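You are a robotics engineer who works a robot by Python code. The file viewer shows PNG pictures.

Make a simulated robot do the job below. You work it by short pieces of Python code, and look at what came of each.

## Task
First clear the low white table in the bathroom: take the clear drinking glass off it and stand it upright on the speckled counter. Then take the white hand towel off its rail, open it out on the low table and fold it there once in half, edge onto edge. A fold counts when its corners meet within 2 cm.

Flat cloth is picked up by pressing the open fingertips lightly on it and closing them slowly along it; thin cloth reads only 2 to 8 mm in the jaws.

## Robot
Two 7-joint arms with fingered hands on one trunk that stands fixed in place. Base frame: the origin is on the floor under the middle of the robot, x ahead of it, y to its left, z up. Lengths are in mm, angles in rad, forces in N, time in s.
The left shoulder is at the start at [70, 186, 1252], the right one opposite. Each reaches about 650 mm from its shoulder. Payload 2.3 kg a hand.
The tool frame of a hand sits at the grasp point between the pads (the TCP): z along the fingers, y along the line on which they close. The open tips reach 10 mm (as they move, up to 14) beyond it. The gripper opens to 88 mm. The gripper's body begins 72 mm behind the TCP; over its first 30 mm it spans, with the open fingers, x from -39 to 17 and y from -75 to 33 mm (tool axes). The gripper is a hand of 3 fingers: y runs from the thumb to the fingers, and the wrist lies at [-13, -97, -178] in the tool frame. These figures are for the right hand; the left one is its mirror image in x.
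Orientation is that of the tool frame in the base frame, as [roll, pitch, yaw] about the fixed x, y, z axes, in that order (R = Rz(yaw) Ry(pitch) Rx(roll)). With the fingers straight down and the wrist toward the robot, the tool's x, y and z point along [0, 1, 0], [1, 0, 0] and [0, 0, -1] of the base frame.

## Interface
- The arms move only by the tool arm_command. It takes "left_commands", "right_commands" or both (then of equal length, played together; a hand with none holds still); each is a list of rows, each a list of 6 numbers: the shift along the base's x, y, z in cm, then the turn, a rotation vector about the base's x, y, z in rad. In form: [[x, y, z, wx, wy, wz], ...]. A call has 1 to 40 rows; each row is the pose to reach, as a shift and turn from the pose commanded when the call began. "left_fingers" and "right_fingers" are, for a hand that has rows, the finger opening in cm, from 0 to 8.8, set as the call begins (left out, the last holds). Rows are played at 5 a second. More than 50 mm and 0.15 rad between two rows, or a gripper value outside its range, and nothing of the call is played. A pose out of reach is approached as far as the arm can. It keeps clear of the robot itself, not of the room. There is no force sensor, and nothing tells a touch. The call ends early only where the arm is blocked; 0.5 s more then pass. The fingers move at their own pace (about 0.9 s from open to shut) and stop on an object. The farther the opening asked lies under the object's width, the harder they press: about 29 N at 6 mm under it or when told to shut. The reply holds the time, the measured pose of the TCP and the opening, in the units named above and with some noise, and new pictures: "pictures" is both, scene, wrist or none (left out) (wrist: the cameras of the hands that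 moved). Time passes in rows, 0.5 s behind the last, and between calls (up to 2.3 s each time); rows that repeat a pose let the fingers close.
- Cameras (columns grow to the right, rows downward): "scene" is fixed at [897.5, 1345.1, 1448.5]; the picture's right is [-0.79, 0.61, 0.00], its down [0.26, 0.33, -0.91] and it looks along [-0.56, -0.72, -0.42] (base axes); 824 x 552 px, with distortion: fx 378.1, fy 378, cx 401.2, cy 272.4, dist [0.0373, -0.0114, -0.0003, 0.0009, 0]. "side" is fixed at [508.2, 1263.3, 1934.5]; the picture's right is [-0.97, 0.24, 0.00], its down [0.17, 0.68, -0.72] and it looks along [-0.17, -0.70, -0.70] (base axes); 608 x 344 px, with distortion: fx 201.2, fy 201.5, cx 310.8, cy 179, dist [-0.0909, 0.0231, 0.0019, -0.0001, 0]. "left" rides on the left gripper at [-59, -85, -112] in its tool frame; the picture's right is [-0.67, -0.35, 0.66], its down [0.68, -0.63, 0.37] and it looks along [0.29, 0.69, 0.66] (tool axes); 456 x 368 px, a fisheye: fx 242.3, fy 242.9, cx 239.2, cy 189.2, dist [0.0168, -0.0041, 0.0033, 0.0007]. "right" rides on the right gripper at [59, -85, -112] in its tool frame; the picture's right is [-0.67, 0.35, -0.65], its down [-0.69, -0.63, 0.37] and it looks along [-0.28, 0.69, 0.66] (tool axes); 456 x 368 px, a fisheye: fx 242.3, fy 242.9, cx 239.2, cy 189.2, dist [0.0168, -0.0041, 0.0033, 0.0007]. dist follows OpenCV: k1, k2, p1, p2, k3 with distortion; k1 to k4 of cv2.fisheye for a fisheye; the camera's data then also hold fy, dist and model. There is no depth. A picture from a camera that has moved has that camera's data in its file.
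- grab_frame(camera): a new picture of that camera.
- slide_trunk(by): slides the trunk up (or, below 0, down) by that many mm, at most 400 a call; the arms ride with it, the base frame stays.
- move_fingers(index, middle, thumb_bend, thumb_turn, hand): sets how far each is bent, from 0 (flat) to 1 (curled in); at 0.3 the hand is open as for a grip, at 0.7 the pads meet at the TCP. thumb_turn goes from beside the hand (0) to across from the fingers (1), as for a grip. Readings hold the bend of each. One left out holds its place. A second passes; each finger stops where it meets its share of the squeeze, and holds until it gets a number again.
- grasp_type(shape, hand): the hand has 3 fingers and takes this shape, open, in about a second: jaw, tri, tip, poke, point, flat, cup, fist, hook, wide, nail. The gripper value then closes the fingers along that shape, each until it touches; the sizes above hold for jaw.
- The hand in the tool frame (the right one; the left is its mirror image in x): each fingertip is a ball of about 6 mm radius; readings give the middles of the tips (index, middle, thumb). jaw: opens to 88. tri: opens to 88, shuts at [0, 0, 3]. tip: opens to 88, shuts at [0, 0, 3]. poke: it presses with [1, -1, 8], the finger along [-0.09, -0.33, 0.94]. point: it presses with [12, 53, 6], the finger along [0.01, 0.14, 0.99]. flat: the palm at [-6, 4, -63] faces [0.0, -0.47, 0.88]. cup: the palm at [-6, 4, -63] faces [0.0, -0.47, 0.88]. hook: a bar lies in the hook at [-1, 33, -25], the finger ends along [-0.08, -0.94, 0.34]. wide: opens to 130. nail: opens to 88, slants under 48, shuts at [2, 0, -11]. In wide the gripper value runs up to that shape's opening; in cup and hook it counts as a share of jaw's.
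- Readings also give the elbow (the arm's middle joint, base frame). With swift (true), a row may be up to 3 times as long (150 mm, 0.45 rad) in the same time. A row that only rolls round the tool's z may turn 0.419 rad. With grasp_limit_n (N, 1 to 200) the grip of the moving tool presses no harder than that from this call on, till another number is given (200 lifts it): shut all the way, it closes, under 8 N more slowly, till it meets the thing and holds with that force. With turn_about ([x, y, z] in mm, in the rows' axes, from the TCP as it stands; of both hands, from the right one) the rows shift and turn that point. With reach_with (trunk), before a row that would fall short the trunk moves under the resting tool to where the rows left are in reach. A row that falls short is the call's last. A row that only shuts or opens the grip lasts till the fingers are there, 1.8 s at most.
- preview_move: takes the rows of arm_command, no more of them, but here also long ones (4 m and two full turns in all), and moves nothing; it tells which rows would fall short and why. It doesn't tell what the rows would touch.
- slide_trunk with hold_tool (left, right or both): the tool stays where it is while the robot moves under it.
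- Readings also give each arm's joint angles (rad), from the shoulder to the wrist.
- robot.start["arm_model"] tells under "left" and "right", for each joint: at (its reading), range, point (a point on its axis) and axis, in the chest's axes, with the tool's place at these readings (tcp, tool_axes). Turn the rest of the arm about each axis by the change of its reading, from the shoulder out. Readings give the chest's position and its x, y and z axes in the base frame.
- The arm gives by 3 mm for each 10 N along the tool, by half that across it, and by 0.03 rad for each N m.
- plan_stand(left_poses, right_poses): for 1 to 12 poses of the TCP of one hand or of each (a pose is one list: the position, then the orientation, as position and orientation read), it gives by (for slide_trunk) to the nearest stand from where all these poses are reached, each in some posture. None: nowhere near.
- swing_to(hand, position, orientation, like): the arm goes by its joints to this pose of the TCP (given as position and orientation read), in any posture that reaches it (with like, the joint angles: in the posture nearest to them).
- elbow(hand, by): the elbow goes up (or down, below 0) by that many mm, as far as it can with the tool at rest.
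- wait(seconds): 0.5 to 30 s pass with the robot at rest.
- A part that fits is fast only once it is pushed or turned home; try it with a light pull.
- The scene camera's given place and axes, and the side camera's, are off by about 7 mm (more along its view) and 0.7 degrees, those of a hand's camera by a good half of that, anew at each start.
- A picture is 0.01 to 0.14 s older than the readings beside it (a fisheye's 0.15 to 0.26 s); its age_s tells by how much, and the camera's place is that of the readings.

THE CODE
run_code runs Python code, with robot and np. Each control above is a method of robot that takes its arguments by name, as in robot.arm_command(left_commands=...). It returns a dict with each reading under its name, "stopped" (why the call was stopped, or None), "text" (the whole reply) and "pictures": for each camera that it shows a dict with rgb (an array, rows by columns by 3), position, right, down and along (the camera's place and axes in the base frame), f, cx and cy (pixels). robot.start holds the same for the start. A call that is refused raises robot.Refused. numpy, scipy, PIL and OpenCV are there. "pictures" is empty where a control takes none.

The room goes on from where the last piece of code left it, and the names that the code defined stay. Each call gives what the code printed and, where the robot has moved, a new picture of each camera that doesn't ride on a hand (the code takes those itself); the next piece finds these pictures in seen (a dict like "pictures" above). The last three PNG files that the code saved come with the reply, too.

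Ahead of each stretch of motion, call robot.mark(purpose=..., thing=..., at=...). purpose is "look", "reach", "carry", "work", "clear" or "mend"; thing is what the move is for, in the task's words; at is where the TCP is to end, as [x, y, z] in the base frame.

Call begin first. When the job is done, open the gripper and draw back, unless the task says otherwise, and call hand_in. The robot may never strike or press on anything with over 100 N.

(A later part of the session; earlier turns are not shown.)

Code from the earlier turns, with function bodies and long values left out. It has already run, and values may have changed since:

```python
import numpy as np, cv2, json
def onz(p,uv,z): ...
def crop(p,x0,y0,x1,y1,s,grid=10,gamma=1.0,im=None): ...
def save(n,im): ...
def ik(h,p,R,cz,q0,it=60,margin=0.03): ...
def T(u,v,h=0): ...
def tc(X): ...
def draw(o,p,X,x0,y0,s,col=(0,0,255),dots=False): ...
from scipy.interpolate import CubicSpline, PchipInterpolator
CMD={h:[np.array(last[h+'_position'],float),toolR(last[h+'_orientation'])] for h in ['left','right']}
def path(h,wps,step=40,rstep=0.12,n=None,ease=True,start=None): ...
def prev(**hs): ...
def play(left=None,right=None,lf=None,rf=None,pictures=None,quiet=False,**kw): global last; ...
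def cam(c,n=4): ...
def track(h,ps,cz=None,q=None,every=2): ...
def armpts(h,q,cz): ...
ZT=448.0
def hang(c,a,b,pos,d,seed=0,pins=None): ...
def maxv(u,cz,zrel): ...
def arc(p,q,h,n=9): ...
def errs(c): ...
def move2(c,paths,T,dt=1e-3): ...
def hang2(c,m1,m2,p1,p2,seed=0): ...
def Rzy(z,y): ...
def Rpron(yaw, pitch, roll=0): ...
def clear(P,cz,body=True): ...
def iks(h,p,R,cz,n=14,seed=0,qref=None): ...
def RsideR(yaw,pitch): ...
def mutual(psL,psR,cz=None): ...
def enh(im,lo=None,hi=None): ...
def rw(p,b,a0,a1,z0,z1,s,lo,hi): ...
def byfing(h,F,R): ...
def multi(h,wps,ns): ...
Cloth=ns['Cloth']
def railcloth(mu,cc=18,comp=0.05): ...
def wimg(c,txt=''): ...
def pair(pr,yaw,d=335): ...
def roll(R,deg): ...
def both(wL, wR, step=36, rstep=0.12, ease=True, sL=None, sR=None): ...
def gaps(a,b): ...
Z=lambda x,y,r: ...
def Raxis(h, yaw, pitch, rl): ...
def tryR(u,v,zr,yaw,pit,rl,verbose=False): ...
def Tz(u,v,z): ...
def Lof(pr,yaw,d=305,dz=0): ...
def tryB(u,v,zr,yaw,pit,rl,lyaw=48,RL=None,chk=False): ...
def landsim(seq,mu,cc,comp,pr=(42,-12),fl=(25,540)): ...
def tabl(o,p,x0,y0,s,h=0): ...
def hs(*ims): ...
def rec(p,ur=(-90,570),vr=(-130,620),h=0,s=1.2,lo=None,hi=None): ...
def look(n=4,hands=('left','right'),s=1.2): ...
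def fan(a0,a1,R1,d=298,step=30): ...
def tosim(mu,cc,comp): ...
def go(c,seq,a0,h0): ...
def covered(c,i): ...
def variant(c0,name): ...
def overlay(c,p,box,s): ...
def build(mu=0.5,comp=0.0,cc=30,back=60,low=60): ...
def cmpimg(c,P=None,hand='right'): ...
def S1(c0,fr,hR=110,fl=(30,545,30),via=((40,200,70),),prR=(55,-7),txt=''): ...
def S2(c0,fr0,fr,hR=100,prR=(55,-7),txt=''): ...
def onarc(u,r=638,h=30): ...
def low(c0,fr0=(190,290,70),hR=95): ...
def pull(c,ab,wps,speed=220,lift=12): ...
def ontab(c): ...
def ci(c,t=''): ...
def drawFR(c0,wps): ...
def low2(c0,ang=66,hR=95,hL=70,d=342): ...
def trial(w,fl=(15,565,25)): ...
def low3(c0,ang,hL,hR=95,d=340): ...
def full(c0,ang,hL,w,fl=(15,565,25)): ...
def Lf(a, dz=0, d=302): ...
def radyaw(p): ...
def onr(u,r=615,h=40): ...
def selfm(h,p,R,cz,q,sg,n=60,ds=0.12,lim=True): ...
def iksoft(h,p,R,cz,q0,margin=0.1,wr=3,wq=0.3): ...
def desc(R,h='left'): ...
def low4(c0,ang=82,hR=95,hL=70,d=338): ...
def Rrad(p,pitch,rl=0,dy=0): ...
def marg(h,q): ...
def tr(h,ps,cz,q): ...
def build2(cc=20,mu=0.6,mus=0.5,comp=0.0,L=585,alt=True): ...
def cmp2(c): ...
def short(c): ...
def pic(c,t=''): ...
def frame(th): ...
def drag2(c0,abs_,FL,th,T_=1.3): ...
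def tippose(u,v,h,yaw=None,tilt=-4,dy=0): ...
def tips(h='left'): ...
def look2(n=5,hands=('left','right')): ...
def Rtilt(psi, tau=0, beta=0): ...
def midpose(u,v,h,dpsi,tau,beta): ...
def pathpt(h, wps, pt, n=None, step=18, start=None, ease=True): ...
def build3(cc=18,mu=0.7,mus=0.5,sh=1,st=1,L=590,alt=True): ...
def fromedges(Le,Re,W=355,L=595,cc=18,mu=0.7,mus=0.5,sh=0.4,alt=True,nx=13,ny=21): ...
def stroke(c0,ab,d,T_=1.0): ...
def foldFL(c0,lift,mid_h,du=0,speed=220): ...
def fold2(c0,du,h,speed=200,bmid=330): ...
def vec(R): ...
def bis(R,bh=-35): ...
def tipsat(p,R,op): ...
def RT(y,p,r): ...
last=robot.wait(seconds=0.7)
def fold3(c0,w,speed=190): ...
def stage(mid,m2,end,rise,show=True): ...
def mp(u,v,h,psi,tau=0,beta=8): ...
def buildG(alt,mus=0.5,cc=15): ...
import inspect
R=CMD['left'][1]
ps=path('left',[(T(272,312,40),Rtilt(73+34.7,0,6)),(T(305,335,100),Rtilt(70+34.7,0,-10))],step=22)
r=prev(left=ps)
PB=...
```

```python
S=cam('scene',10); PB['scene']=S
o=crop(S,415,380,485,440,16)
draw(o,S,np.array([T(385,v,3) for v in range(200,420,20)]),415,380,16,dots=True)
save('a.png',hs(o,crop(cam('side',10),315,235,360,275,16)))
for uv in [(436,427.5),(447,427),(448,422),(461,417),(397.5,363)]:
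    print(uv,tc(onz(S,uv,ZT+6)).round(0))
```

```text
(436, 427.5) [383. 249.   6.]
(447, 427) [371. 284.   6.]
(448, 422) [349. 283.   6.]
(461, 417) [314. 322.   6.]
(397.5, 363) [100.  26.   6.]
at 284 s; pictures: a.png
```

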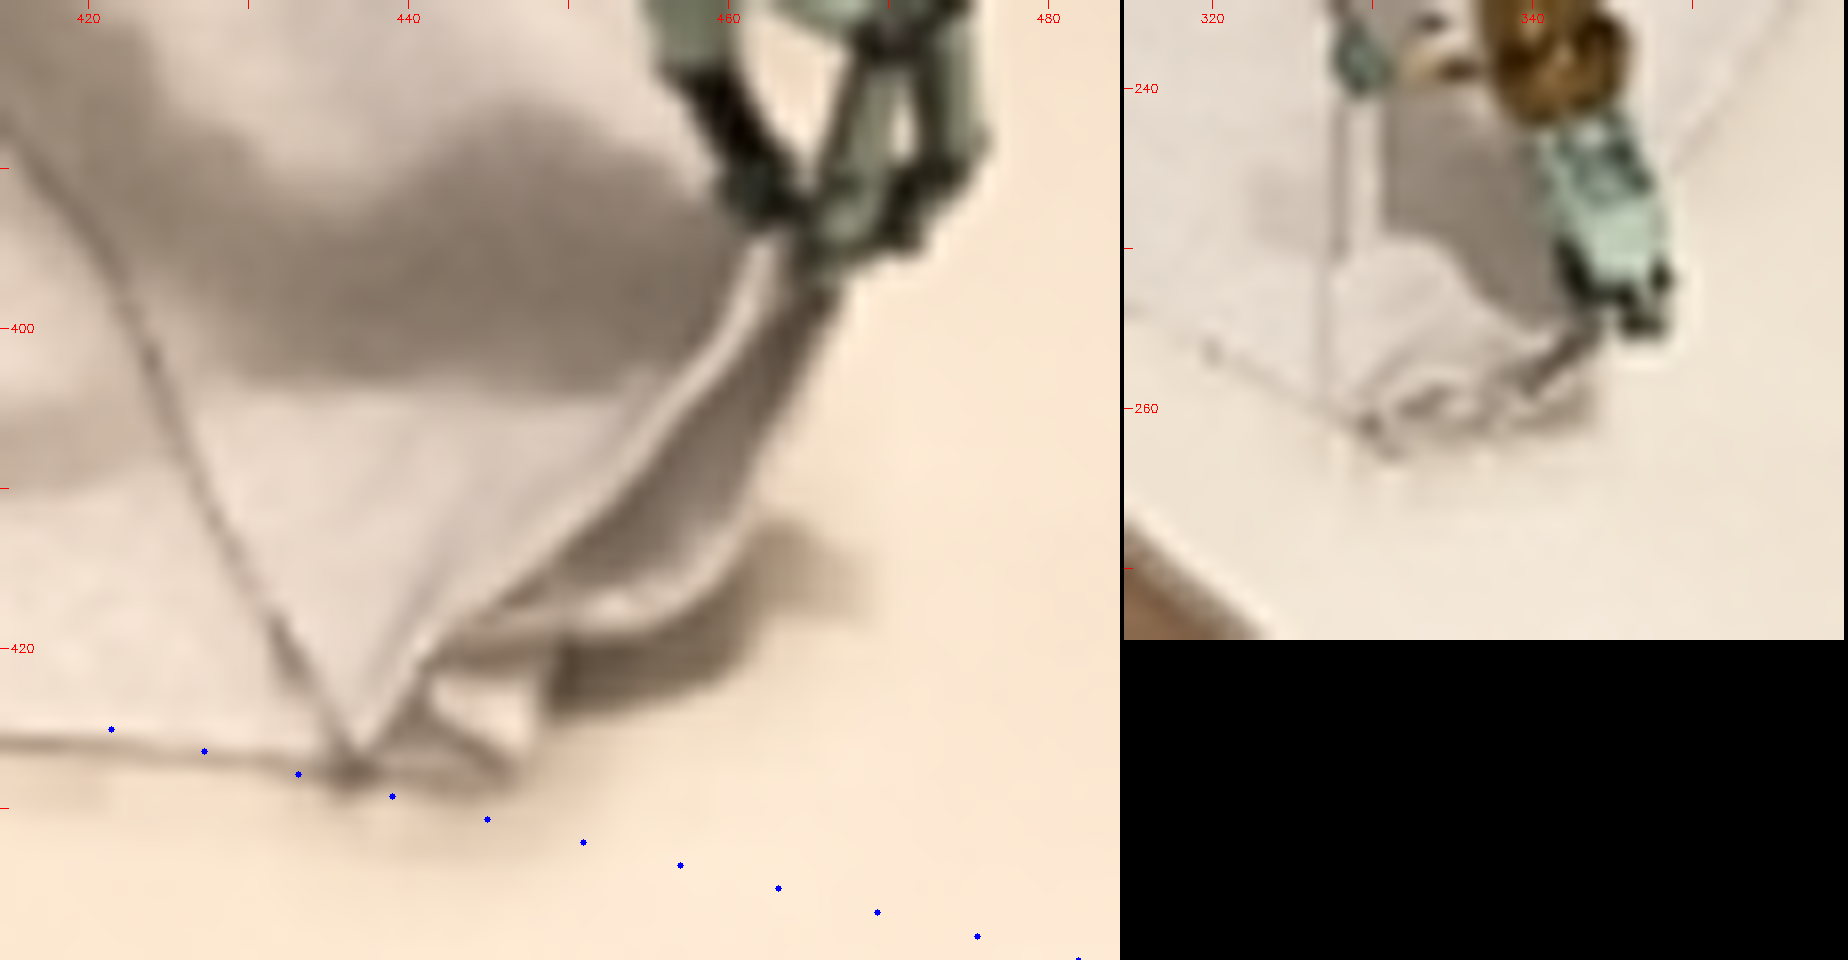

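```python
robot.mark(purpose='mend',thing='white hand towel: draw the tuck out of the fold',at=T(330,385,105).round(0).tolist())
ps=path('left',[(T(330,385,105),Rtilt(68+34.7,0,-30))],step=18)
print(len(ps)); track('left',ps); r=prev(left=ps)
if 'every row is in reach' in r['text']:
    play(left=ps)
    print(tc(tips()).round(1), last['left_bend'])
    PB=look2(5)
    S=PB['scene']; o=crop(S,415,380,495,445,14)
    draw(o,S,np.array([T(385,v,3) for v in range(200,420,20)]),415,380,14,dots=True)
    save('c.png',hs(o,crop(PB['side'],315,235,360,275,16)))
```

```text
5
1 [120. 725. 549.] [-0.22, 2.05, 1.95, 0.95, 2.07, 0.46, -1.92] e 0 0.00 elb [ 98. 399. 778.] wr [141. 592. 701.] d 412
3 [115. 755. 551.] [-0.61, 2.02, 1.98, 0.89, 1.92, 0.25, -1.52] e 0 0.00 elb [124. 401. 757.] wr [140. 596. 675.] d 417
5 [113. 772. 553.] [-0.94, 2.0, 2.03, 0.81, 1.85, 0.15, -1.21] e 0 0.00 elb [139. 402. 733.] wr [138. 601. 659.] d 422
every row is in reach
left fingertips at the last pose, as now bent (base frame): [[119.0, 772.0, 550.0], [104.0, 771.0, 548.0], [118.0, 764.0, 544.0]]
left p [115.5 771.9 552.1] err [ 2.7 -0.5 -0.9] rot err 0.007 w 0.0 q [-1.079, 2.072, 1.946, 0.878, 2.058, 0.049, -1.215] elbow [153.8, 396.4, 730.6]
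t 285.9 chest [1.2, 2.4, 695.4] stopped None
[[337.1 381.7 102.4]
 [323.3 389.6 100.9]
 [331.4 376.8  96.7]] [0.71, 0.71, 0.68, 1.0]
at 286 s; pictures: scene, side, a.png, b.png, c.png
```

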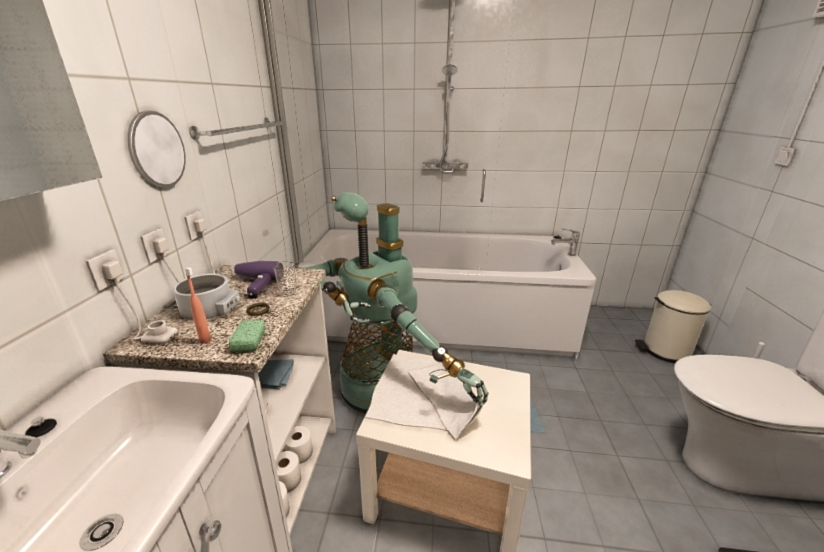

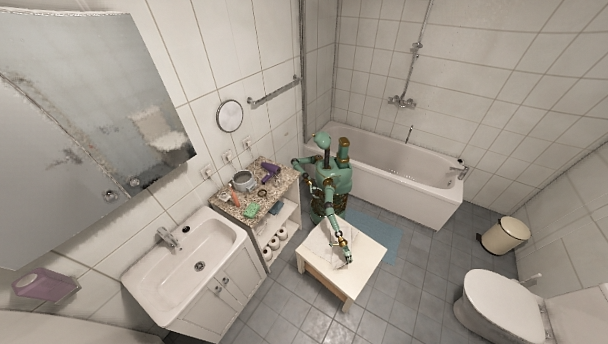

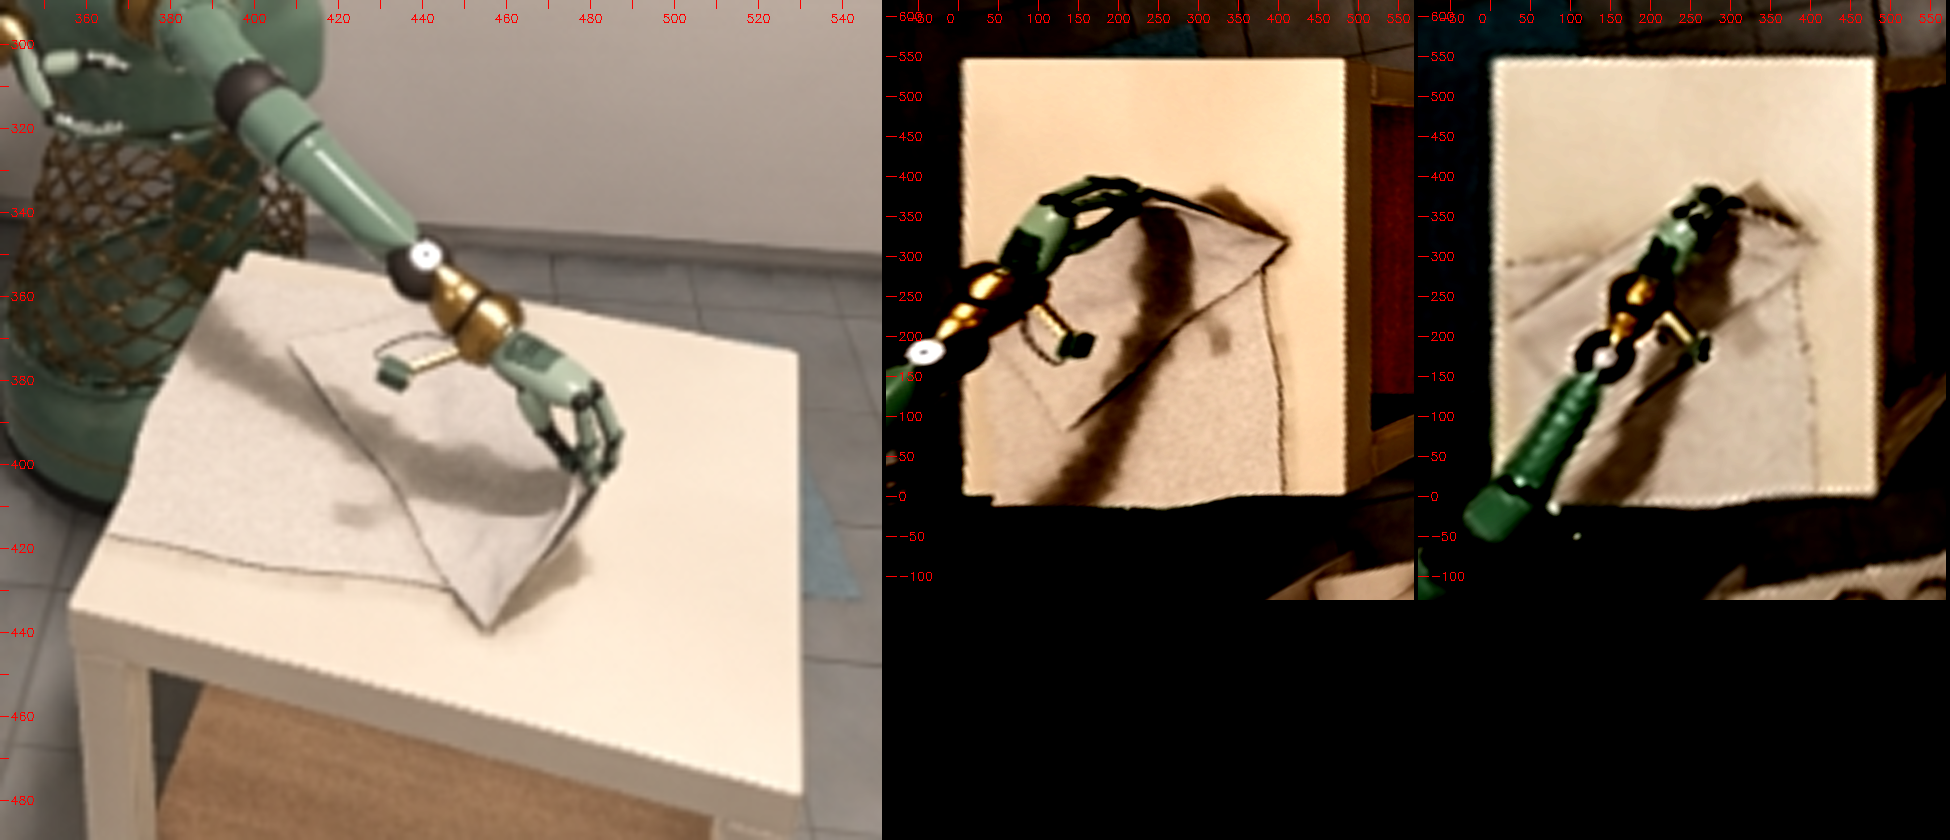

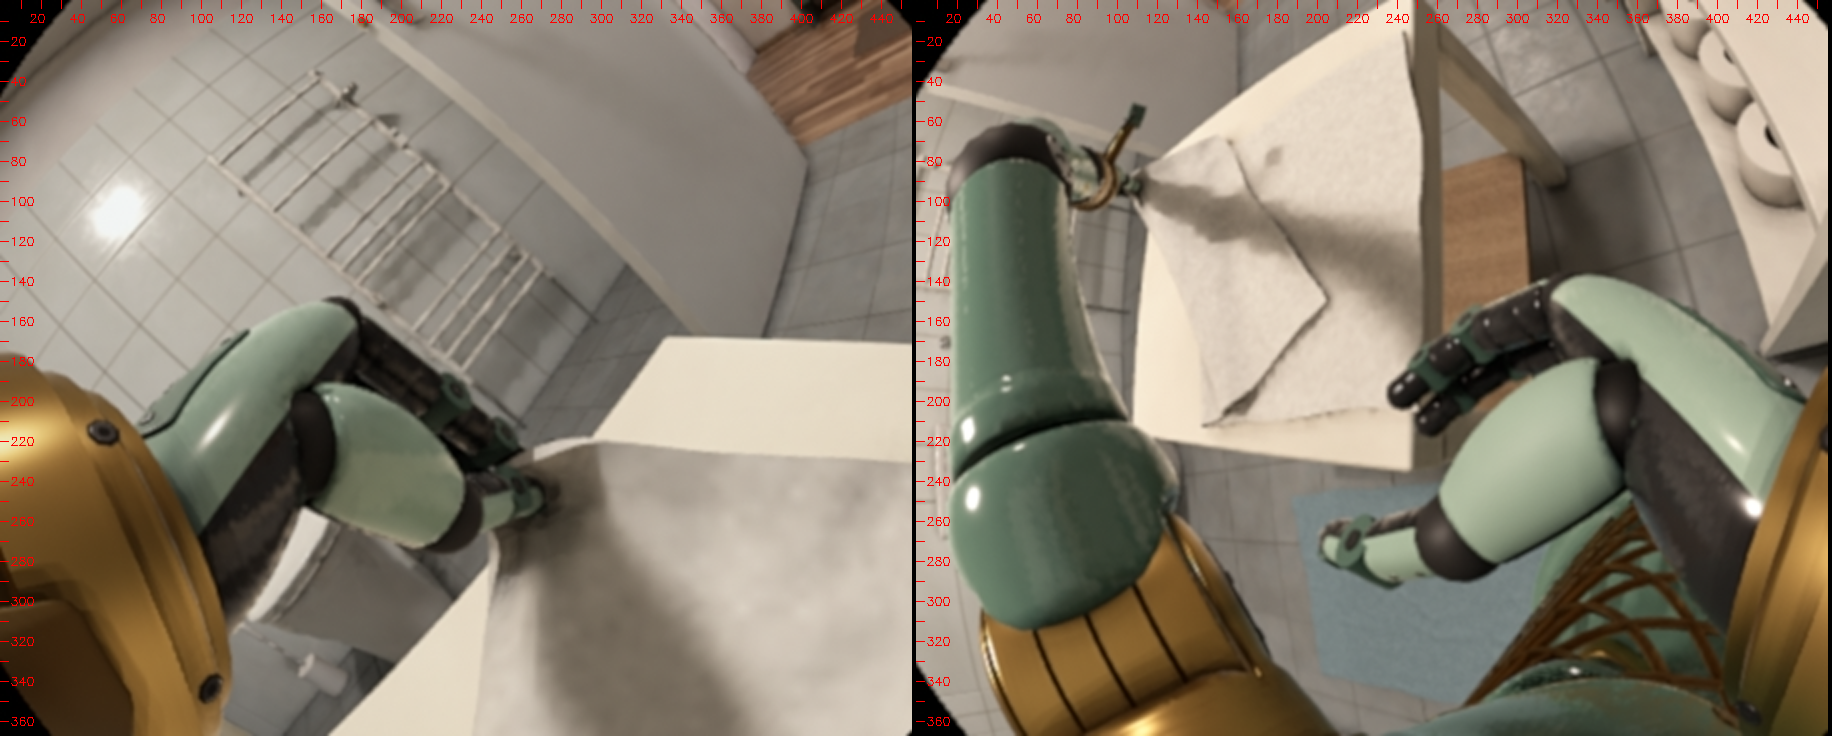

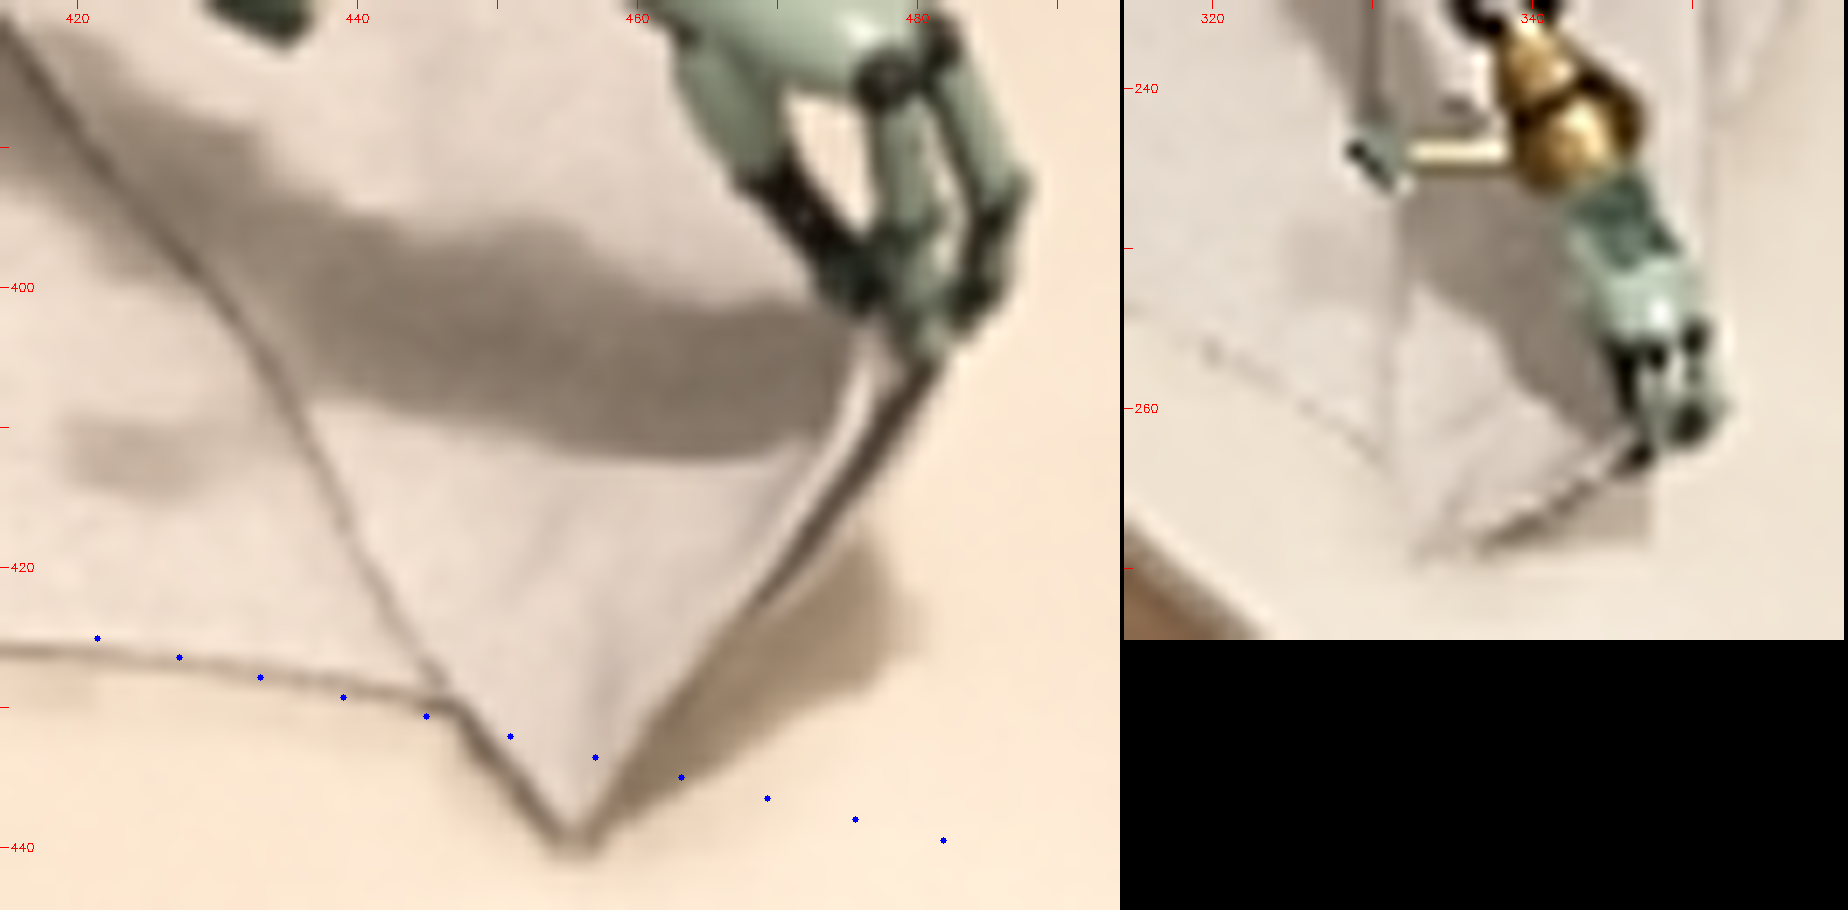

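```python
print(last['trunk travel left (down, up)'])
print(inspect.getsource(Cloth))
S=PB['scene']
for n,uv,h in [('FR',(455.3,440),3),('FL',(408,371.5),7),('mid',(431,402),7)]: print(n,tc(onz(S,uv,ZT+h)).round(0))
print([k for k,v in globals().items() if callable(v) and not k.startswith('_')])
```

```text
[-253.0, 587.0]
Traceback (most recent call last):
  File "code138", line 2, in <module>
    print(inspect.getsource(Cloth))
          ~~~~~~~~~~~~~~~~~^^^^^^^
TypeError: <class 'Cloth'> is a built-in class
at 286 s; pictures: none, as the robot has not moved
```

```python
S=PB['scene']
for n,uv,h in [('FR',(455.3,440),3),('FL',(408,371.5),7),('mid',(431,402),7)]: print(n,tc(onz(S,uv,ZT+h)).round(0))
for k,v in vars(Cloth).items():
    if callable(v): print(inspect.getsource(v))
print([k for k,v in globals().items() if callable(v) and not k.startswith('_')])
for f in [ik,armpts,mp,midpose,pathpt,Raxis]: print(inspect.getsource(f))
```

```text
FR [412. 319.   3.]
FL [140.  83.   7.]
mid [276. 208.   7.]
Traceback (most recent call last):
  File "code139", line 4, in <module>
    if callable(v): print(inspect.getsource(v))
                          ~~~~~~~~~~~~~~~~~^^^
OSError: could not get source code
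at 286 s; pictures: none, as the robot has not moved
```

```python
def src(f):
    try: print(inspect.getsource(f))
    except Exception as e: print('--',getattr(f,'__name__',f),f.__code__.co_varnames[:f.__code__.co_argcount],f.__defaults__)
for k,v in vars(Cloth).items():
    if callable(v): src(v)
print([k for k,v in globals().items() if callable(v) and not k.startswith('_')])
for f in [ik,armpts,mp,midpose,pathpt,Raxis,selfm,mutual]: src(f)
import shutil,os; print(shutil.which('gcc'),shutil.which('cc'),os.cpu_count())
for m in ('numba','mujoco','jax','torch'):
    try: __import__(m); print(m,'ok')
    except Exception as e: print(m,'no')
```

```text
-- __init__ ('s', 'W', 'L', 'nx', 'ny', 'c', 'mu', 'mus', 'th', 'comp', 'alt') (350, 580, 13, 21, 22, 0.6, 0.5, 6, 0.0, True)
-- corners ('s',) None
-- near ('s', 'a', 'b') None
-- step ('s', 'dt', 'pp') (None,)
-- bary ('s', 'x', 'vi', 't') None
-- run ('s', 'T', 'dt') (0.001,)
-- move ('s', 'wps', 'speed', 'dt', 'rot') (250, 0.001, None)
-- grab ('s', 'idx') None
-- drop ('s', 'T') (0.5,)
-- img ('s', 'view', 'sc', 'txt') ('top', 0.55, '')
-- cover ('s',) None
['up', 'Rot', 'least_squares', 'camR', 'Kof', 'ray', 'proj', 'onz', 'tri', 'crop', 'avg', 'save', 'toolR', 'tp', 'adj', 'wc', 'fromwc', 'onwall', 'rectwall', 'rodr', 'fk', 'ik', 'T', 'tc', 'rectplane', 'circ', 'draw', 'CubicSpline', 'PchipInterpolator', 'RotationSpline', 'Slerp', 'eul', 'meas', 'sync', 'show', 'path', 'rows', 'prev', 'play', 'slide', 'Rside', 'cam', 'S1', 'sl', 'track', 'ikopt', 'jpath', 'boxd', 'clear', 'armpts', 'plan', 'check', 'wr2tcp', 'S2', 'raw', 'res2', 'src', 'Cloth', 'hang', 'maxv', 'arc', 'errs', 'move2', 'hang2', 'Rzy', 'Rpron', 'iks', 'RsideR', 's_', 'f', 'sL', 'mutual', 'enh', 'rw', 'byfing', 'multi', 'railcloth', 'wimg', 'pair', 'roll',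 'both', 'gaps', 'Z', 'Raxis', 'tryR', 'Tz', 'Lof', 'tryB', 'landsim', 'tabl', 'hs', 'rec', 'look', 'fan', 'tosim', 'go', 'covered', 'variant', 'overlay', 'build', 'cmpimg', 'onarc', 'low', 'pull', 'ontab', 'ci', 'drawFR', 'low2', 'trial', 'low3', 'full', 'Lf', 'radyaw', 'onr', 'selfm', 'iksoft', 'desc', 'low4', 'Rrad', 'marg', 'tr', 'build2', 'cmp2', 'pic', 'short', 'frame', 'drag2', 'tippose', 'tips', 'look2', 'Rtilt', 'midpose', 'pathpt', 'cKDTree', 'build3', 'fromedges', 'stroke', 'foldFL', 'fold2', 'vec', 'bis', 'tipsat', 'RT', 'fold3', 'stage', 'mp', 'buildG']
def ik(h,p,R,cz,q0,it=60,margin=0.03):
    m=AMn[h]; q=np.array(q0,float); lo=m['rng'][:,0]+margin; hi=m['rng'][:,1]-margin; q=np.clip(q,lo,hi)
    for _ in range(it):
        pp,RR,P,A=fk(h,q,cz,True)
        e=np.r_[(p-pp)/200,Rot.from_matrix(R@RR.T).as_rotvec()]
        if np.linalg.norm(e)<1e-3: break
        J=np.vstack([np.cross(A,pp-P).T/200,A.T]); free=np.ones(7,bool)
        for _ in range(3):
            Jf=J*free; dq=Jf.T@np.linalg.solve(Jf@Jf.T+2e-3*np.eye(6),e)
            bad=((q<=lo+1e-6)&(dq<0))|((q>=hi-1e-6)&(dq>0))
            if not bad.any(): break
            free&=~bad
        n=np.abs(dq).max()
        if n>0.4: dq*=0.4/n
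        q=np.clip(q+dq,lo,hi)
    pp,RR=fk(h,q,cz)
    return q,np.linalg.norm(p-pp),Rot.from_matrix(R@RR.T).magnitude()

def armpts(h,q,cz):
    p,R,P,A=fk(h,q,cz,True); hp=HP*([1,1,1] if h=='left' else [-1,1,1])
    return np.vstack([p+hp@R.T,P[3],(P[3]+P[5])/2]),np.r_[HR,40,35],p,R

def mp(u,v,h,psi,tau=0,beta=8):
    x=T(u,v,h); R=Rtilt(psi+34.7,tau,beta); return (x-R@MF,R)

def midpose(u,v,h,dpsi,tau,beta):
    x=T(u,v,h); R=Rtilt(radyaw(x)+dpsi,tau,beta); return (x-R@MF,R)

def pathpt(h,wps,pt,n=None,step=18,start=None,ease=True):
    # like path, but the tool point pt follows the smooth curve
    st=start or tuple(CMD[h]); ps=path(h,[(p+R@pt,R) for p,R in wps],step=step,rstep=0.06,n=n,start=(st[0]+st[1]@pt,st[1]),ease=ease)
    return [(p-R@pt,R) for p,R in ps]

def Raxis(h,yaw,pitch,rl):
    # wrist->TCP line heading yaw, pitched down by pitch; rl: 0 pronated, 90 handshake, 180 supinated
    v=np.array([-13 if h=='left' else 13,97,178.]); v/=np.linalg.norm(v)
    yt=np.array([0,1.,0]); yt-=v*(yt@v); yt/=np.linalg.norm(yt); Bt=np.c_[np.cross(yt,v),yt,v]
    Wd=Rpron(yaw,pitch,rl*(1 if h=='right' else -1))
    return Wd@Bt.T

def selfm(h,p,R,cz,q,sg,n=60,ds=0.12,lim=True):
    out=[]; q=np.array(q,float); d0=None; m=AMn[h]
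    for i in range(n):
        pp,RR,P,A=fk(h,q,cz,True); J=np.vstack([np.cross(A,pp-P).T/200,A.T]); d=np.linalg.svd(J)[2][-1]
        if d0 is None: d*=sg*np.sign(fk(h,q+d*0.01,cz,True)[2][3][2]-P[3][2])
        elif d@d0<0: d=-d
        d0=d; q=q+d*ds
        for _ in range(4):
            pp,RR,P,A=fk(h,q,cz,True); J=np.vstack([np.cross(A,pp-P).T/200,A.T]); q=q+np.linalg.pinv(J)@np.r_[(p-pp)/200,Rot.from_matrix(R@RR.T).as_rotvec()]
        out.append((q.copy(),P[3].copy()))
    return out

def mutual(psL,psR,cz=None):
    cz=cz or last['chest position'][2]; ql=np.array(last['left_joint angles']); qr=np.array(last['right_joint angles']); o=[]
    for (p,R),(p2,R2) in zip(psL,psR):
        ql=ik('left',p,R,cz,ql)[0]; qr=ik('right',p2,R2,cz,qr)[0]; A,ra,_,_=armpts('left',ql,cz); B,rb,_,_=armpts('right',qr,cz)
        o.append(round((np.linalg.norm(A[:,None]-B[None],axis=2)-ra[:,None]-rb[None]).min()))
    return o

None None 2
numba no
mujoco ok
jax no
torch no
at 286 s; pictures: none, as the robot has not moved
```

```python
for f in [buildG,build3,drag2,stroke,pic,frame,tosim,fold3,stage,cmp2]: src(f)
g=[k for k,v in globals().items() if isinstance(v,Cloth)]; print(g)
c=globals()[g[-1]]; print({k:(v.shape if hasattr(v,'shape') and getattr(v,'ndim',0) else v) for k,v in vars(c).items()})
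```

```text
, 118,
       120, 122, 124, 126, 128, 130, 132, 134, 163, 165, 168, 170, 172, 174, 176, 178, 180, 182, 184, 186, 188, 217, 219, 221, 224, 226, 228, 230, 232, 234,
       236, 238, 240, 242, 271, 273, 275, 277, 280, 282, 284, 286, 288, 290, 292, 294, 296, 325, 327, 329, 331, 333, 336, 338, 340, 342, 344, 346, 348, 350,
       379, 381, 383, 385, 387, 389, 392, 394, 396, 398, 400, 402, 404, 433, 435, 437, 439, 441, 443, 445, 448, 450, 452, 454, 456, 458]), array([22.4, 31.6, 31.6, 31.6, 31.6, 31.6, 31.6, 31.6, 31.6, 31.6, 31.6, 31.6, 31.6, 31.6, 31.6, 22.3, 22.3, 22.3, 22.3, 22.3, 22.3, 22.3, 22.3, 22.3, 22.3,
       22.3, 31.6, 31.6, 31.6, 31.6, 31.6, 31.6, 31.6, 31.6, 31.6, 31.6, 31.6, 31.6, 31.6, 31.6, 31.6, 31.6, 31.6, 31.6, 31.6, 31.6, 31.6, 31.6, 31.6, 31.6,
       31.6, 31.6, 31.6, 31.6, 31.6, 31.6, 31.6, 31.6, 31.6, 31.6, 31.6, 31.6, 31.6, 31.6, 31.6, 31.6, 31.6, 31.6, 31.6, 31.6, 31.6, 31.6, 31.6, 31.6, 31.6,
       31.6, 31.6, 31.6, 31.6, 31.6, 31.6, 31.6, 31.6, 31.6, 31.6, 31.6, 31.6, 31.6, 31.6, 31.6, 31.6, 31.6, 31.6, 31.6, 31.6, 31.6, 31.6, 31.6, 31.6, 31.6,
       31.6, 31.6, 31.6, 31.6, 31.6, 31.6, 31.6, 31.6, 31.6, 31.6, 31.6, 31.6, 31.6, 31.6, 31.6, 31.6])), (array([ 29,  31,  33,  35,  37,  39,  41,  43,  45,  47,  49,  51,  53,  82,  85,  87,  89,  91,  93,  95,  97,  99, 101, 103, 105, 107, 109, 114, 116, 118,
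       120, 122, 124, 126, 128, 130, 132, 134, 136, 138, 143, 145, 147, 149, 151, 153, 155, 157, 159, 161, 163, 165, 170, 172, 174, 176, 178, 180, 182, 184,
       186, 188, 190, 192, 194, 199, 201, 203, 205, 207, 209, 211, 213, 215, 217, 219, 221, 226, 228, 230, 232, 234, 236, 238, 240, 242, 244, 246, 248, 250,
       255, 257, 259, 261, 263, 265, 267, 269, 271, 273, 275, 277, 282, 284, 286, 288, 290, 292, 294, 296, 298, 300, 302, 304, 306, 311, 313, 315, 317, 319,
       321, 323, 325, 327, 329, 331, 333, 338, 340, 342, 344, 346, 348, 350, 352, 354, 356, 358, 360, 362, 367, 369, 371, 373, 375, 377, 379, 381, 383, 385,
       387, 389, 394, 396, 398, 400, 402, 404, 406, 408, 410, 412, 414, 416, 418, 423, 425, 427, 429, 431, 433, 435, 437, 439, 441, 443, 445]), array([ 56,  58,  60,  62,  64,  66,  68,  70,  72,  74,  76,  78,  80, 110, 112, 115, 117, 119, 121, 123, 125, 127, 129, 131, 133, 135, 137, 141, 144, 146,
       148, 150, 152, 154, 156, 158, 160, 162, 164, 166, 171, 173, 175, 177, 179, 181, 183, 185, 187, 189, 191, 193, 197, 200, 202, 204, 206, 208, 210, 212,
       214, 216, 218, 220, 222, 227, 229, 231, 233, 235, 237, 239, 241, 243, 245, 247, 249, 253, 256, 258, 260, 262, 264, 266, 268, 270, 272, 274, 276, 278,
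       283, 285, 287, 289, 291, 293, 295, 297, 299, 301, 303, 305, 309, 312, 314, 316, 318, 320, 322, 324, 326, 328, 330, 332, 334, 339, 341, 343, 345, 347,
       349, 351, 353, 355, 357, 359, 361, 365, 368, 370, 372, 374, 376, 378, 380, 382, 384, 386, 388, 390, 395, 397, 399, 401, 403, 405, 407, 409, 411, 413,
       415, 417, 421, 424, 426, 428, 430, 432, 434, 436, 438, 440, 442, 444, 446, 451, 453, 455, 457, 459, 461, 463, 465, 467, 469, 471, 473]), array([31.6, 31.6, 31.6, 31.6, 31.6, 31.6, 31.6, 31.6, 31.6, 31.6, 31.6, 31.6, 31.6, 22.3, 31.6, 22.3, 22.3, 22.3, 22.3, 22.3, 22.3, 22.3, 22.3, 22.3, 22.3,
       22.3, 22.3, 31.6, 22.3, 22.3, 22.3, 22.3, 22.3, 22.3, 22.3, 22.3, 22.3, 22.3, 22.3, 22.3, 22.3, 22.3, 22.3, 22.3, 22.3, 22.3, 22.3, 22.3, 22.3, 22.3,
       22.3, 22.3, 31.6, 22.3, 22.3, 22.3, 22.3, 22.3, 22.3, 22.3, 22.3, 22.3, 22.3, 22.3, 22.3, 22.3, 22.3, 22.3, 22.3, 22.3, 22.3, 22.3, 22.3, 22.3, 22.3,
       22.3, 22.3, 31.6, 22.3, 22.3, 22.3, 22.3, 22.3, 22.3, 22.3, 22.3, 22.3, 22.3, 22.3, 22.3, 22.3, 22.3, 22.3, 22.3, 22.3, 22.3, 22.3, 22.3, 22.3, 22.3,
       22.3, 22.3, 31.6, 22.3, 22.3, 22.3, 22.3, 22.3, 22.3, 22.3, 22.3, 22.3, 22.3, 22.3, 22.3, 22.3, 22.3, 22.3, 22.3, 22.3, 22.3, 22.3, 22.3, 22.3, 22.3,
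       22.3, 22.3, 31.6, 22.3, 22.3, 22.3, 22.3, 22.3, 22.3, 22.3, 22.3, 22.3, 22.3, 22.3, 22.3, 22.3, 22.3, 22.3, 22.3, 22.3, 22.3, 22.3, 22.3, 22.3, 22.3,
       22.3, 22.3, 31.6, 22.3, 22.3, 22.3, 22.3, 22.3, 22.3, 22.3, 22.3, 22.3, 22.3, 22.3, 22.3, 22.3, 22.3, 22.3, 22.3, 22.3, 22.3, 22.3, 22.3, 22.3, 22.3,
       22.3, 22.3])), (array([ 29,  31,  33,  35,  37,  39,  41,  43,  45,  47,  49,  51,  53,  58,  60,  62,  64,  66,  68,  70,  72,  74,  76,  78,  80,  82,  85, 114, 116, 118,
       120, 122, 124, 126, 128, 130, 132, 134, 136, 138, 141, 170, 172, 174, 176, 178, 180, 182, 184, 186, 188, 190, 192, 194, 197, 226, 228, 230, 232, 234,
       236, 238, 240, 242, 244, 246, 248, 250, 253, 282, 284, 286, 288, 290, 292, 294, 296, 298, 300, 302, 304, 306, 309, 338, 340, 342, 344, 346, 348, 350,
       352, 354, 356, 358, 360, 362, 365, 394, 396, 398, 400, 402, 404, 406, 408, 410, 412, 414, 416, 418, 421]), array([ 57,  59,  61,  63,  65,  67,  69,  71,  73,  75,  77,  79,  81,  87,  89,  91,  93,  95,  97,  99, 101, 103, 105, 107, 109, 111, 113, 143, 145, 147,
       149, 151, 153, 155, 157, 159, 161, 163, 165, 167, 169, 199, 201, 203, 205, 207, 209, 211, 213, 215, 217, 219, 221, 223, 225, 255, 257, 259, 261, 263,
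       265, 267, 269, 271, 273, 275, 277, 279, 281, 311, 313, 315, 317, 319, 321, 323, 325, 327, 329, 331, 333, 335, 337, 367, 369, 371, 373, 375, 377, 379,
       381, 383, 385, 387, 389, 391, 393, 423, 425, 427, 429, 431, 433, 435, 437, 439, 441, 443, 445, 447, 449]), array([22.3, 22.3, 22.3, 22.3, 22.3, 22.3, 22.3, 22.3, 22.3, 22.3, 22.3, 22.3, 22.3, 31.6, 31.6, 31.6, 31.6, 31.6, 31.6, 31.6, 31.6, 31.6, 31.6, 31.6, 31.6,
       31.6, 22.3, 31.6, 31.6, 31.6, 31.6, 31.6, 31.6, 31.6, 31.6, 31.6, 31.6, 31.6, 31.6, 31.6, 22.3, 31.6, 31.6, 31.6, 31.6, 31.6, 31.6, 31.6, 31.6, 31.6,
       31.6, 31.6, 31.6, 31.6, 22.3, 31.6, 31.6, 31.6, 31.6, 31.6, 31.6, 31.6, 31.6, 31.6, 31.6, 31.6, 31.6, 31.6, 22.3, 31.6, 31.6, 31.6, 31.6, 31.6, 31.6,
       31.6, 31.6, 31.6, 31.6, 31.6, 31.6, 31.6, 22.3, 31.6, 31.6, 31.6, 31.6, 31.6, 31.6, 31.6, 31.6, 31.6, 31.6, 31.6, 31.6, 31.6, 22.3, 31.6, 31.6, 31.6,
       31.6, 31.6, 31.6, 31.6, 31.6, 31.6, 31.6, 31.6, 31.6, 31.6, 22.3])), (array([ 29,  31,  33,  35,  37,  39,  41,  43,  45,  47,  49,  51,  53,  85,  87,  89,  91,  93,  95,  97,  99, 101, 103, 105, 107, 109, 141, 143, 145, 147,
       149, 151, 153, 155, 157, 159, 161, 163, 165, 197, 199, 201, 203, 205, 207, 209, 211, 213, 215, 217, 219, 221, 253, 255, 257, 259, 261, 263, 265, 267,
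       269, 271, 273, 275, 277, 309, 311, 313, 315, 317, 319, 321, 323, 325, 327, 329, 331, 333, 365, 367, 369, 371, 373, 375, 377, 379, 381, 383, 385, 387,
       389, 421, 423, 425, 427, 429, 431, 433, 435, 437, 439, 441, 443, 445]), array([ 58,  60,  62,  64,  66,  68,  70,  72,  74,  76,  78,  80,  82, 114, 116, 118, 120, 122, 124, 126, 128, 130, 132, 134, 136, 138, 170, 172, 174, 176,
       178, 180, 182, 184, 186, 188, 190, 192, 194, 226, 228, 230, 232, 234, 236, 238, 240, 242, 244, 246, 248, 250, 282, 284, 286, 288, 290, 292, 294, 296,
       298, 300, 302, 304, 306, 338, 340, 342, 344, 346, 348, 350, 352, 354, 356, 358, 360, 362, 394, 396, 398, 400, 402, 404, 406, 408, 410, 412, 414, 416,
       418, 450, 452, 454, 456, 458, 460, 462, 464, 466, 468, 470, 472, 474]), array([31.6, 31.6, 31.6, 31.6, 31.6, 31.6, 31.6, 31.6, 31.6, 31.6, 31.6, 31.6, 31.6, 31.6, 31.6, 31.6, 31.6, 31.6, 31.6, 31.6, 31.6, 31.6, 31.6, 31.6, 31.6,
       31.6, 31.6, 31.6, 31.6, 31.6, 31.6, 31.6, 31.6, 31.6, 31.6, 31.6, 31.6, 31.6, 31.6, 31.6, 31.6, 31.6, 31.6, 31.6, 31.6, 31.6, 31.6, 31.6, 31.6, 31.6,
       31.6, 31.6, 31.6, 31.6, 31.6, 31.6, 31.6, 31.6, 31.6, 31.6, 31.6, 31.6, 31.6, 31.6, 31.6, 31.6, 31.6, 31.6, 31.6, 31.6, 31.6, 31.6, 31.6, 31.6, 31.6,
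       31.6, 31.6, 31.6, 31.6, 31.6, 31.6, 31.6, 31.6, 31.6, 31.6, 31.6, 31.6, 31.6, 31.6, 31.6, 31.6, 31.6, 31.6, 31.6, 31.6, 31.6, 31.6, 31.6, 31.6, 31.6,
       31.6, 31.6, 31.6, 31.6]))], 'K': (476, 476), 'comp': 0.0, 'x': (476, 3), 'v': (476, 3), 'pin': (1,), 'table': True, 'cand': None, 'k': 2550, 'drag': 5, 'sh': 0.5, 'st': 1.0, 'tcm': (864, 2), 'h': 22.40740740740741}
at 286 s; pictures: none, as the robot has not moved
```

```python
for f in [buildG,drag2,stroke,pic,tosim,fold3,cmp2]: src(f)
print(g)
print({k:(v.shape if isinstance(v,np.ndarray) else (v if np.isscalar(v) else type(v).__name__)) for k,v in vars(c).items()})
```

```text
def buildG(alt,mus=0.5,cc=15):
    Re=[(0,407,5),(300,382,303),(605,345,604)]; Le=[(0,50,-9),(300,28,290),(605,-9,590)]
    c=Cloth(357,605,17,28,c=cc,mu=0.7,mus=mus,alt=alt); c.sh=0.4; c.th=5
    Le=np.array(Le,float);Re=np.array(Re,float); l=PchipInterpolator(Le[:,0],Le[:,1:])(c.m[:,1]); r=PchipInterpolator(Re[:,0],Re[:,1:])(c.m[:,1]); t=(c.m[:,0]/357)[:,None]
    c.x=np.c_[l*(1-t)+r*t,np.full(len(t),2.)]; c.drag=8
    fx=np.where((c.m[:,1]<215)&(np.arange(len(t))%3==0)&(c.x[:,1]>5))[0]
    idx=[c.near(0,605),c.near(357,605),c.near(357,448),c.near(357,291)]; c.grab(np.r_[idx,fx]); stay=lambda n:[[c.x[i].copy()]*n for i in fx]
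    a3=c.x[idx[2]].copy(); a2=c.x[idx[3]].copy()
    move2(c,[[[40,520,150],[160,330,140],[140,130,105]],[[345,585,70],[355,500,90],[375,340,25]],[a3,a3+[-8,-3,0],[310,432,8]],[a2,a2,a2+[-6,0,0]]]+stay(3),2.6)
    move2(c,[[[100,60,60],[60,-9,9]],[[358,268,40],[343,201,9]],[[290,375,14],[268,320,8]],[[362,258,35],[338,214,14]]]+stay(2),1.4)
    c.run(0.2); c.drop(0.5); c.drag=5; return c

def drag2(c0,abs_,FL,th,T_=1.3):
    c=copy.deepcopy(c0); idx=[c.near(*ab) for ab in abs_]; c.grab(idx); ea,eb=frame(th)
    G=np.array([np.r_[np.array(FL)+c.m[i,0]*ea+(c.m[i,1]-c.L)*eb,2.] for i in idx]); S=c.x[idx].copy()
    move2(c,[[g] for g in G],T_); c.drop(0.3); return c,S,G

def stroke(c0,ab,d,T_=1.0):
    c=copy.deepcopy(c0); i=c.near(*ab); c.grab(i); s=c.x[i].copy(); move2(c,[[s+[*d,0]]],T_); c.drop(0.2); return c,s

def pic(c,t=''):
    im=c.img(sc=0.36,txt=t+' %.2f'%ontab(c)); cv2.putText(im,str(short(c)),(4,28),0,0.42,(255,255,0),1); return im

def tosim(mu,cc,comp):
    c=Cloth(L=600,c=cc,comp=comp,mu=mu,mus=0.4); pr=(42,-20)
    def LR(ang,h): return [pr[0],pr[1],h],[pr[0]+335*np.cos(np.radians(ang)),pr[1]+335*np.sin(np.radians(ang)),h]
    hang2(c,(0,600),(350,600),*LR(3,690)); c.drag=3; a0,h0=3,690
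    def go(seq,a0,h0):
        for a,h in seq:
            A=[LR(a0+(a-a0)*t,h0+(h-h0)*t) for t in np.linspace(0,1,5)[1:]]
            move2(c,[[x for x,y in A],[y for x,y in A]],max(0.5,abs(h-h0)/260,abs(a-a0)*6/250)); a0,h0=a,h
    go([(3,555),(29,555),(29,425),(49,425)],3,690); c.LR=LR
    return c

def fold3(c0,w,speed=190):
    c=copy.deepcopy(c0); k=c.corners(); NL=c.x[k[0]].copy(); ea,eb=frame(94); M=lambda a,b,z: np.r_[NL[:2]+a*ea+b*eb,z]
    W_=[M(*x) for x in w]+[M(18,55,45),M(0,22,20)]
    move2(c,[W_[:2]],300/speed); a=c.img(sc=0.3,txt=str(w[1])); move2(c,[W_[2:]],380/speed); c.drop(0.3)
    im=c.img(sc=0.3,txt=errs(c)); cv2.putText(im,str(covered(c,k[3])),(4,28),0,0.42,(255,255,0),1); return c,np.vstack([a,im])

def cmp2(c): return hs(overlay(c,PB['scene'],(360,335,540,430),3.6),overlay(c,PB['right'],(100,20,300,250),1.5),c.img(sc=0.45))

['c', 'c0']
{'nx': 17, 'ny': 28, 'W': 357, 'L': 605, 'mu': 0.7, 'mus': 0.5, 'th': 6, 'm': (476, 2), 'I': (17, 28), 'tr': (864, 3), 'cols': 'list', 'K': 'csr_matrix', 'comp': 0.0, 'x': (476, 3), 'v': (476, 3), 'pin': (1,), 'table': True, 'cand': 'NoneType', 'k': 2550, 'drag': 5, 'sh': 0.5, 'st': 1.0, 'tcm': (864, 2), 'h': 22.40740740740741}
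at 286 s; pictures: none, as the robot has not moved
```

```python
import time,copy
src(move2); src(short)
def buildH(alt,mus=0.5,cc=16):
    Re=[(0,407,5),(300,380,303),(605,345,604)]; Le=[(0,50,-9),(300,24,290),(605,-9,590)]
    c=Cloth(357,605,17,28,c=cc,mu=0.7,mus=mus,alt=alt); c.sh=0.4; c.th=5
    Le=np.array(Le,float);Re=np.array(Re,float); l=PchipInterpolator(Le[:,0],Le[:,1:])(c.m[:,1]); r=PchipInterpolator(Re[:,0],Re[:,1:])(c.m[:,1]); t=(c.m[:,0]/357)[:,None]
    c.x=np.c_[l*(1-t)+r*t,np.full(len(t),2.)]; c.drag=8
    fx=np.where((c.m[:,1]<275)&(np.arange(len(t))%3==0)&(c.x[:,1]>5))[0]
    idx=[c.near(0,605),c.near(357,605),c.near(357,470)]; c.grab(np.r_[idx,fx]); stay=lambda n:[[c.x[i].copy()]*n for i in fx]
    move2(c,[[[0,520,150],[20,330,200],[60,150,120],[70,40,15]],[[350,520,150],[370,370,170],[390,290,110],[365,250,15]],[[360,450,30],[365,420,70],[350,385,70],[290,345,55]]]+stay(4),3.2)
    c.pin=None if False else c.pin
    c.grab(np.r_[idx,fx]); move2(c,[[[140,83,8]],[[412,319,3]],[[328,392,95]]]+stay(1),1.0)
    c.grab([idx[2]]); c.run(0.3); c.drag=5; return c
t0=time.time(); CH=[buildH(True),buildH(False)]; print(time.time()-t0)
save('a.png',hs(*[c.img(sc=0.6) for c in CH],*[overlay(c,PB['right'],(100,20,300,250),2) for c in CH]))
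```

```text
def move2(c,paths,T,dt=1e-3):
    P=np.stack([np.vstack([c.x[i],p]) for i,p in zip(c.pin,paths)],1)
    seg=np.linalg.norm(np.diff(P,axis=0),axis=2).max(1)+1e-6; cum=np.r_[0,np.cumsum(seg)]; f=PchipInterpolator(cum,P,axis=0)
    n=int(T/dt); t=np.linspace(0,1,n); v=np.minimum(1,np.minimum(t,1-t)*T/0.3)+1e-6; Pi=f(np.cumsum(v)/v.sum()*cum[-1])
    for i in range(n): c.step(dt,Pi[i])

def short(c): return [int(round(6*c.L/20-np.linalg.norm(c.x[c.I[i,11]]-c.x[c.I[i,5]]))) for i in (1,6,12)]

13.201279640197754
at 286 s; pictures: a.png
```

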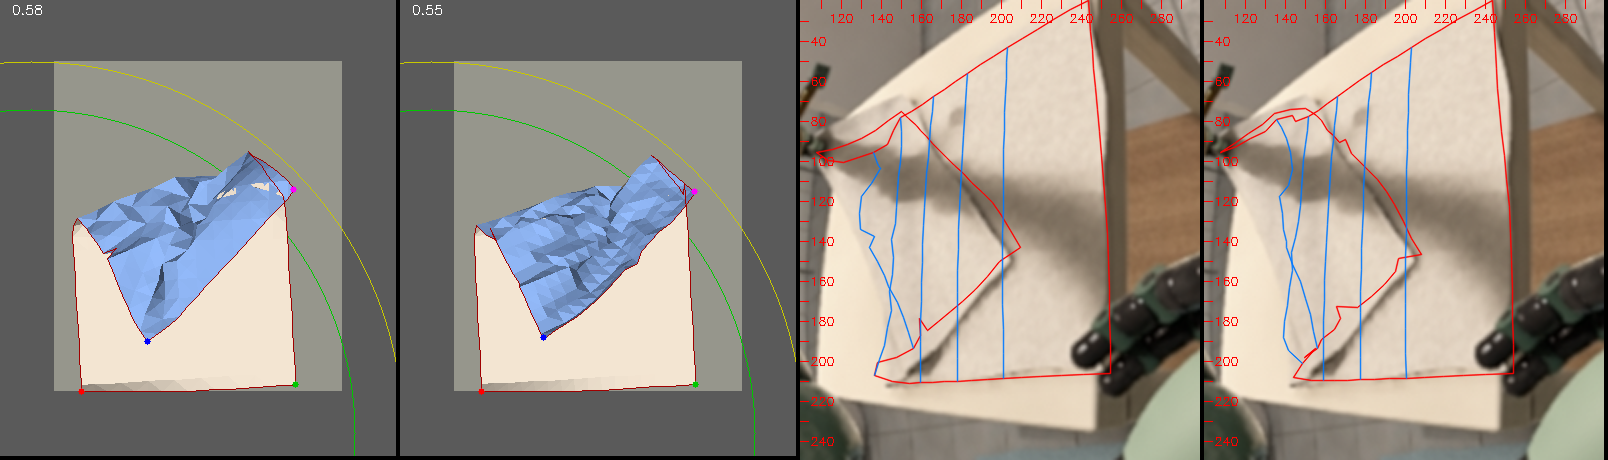

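```python
t0=time.time(); rows_=[]
for c0 in CH:
    c=copy.deepcopy(c0); move2(c,[[[322,412,30]]],0.5); c.drop(0.3); k=c.corners(); FLi=c.near(0,605); FRi=c.near(357,605)
    ims=[c.img(sc=0.4,txt='down')]
    a=copy.deepcopy(c); a.grab([FRi]); move2(a,[[[440,240,3],[445,130,3],[412,8,6]]],1.6); a.drop(0.1); ims.append(a.img(sc=0.4,txt='A slide'))
    a.grab([FLi]); move2(a,[[[50,-9,8]]],0.9); a.drop(0.2); ims.append(a.img(sc=0.4,txt='A '+errs(a)))
    b=copy.deepcopy(c); b.grab([FLi]); move2(b,[[[50,-9,8]]],0.9); b.drop(0.1); ims.append(b.img(sc=0.4,txt='B'))
    b.grab([FRi]); move2(b,[[[385,120,8],[407,5,8]]],1.3); b.drop(0.2); ims.append(b.img(sc=0.4,txt='B '+errs(b)))
    rows_.append(hs(*ims))
print(time.time()-t0); save('a.png',np.vstack(rows_))
```

```text
21.70373249053955
at 286 s; pictures: a.png
```

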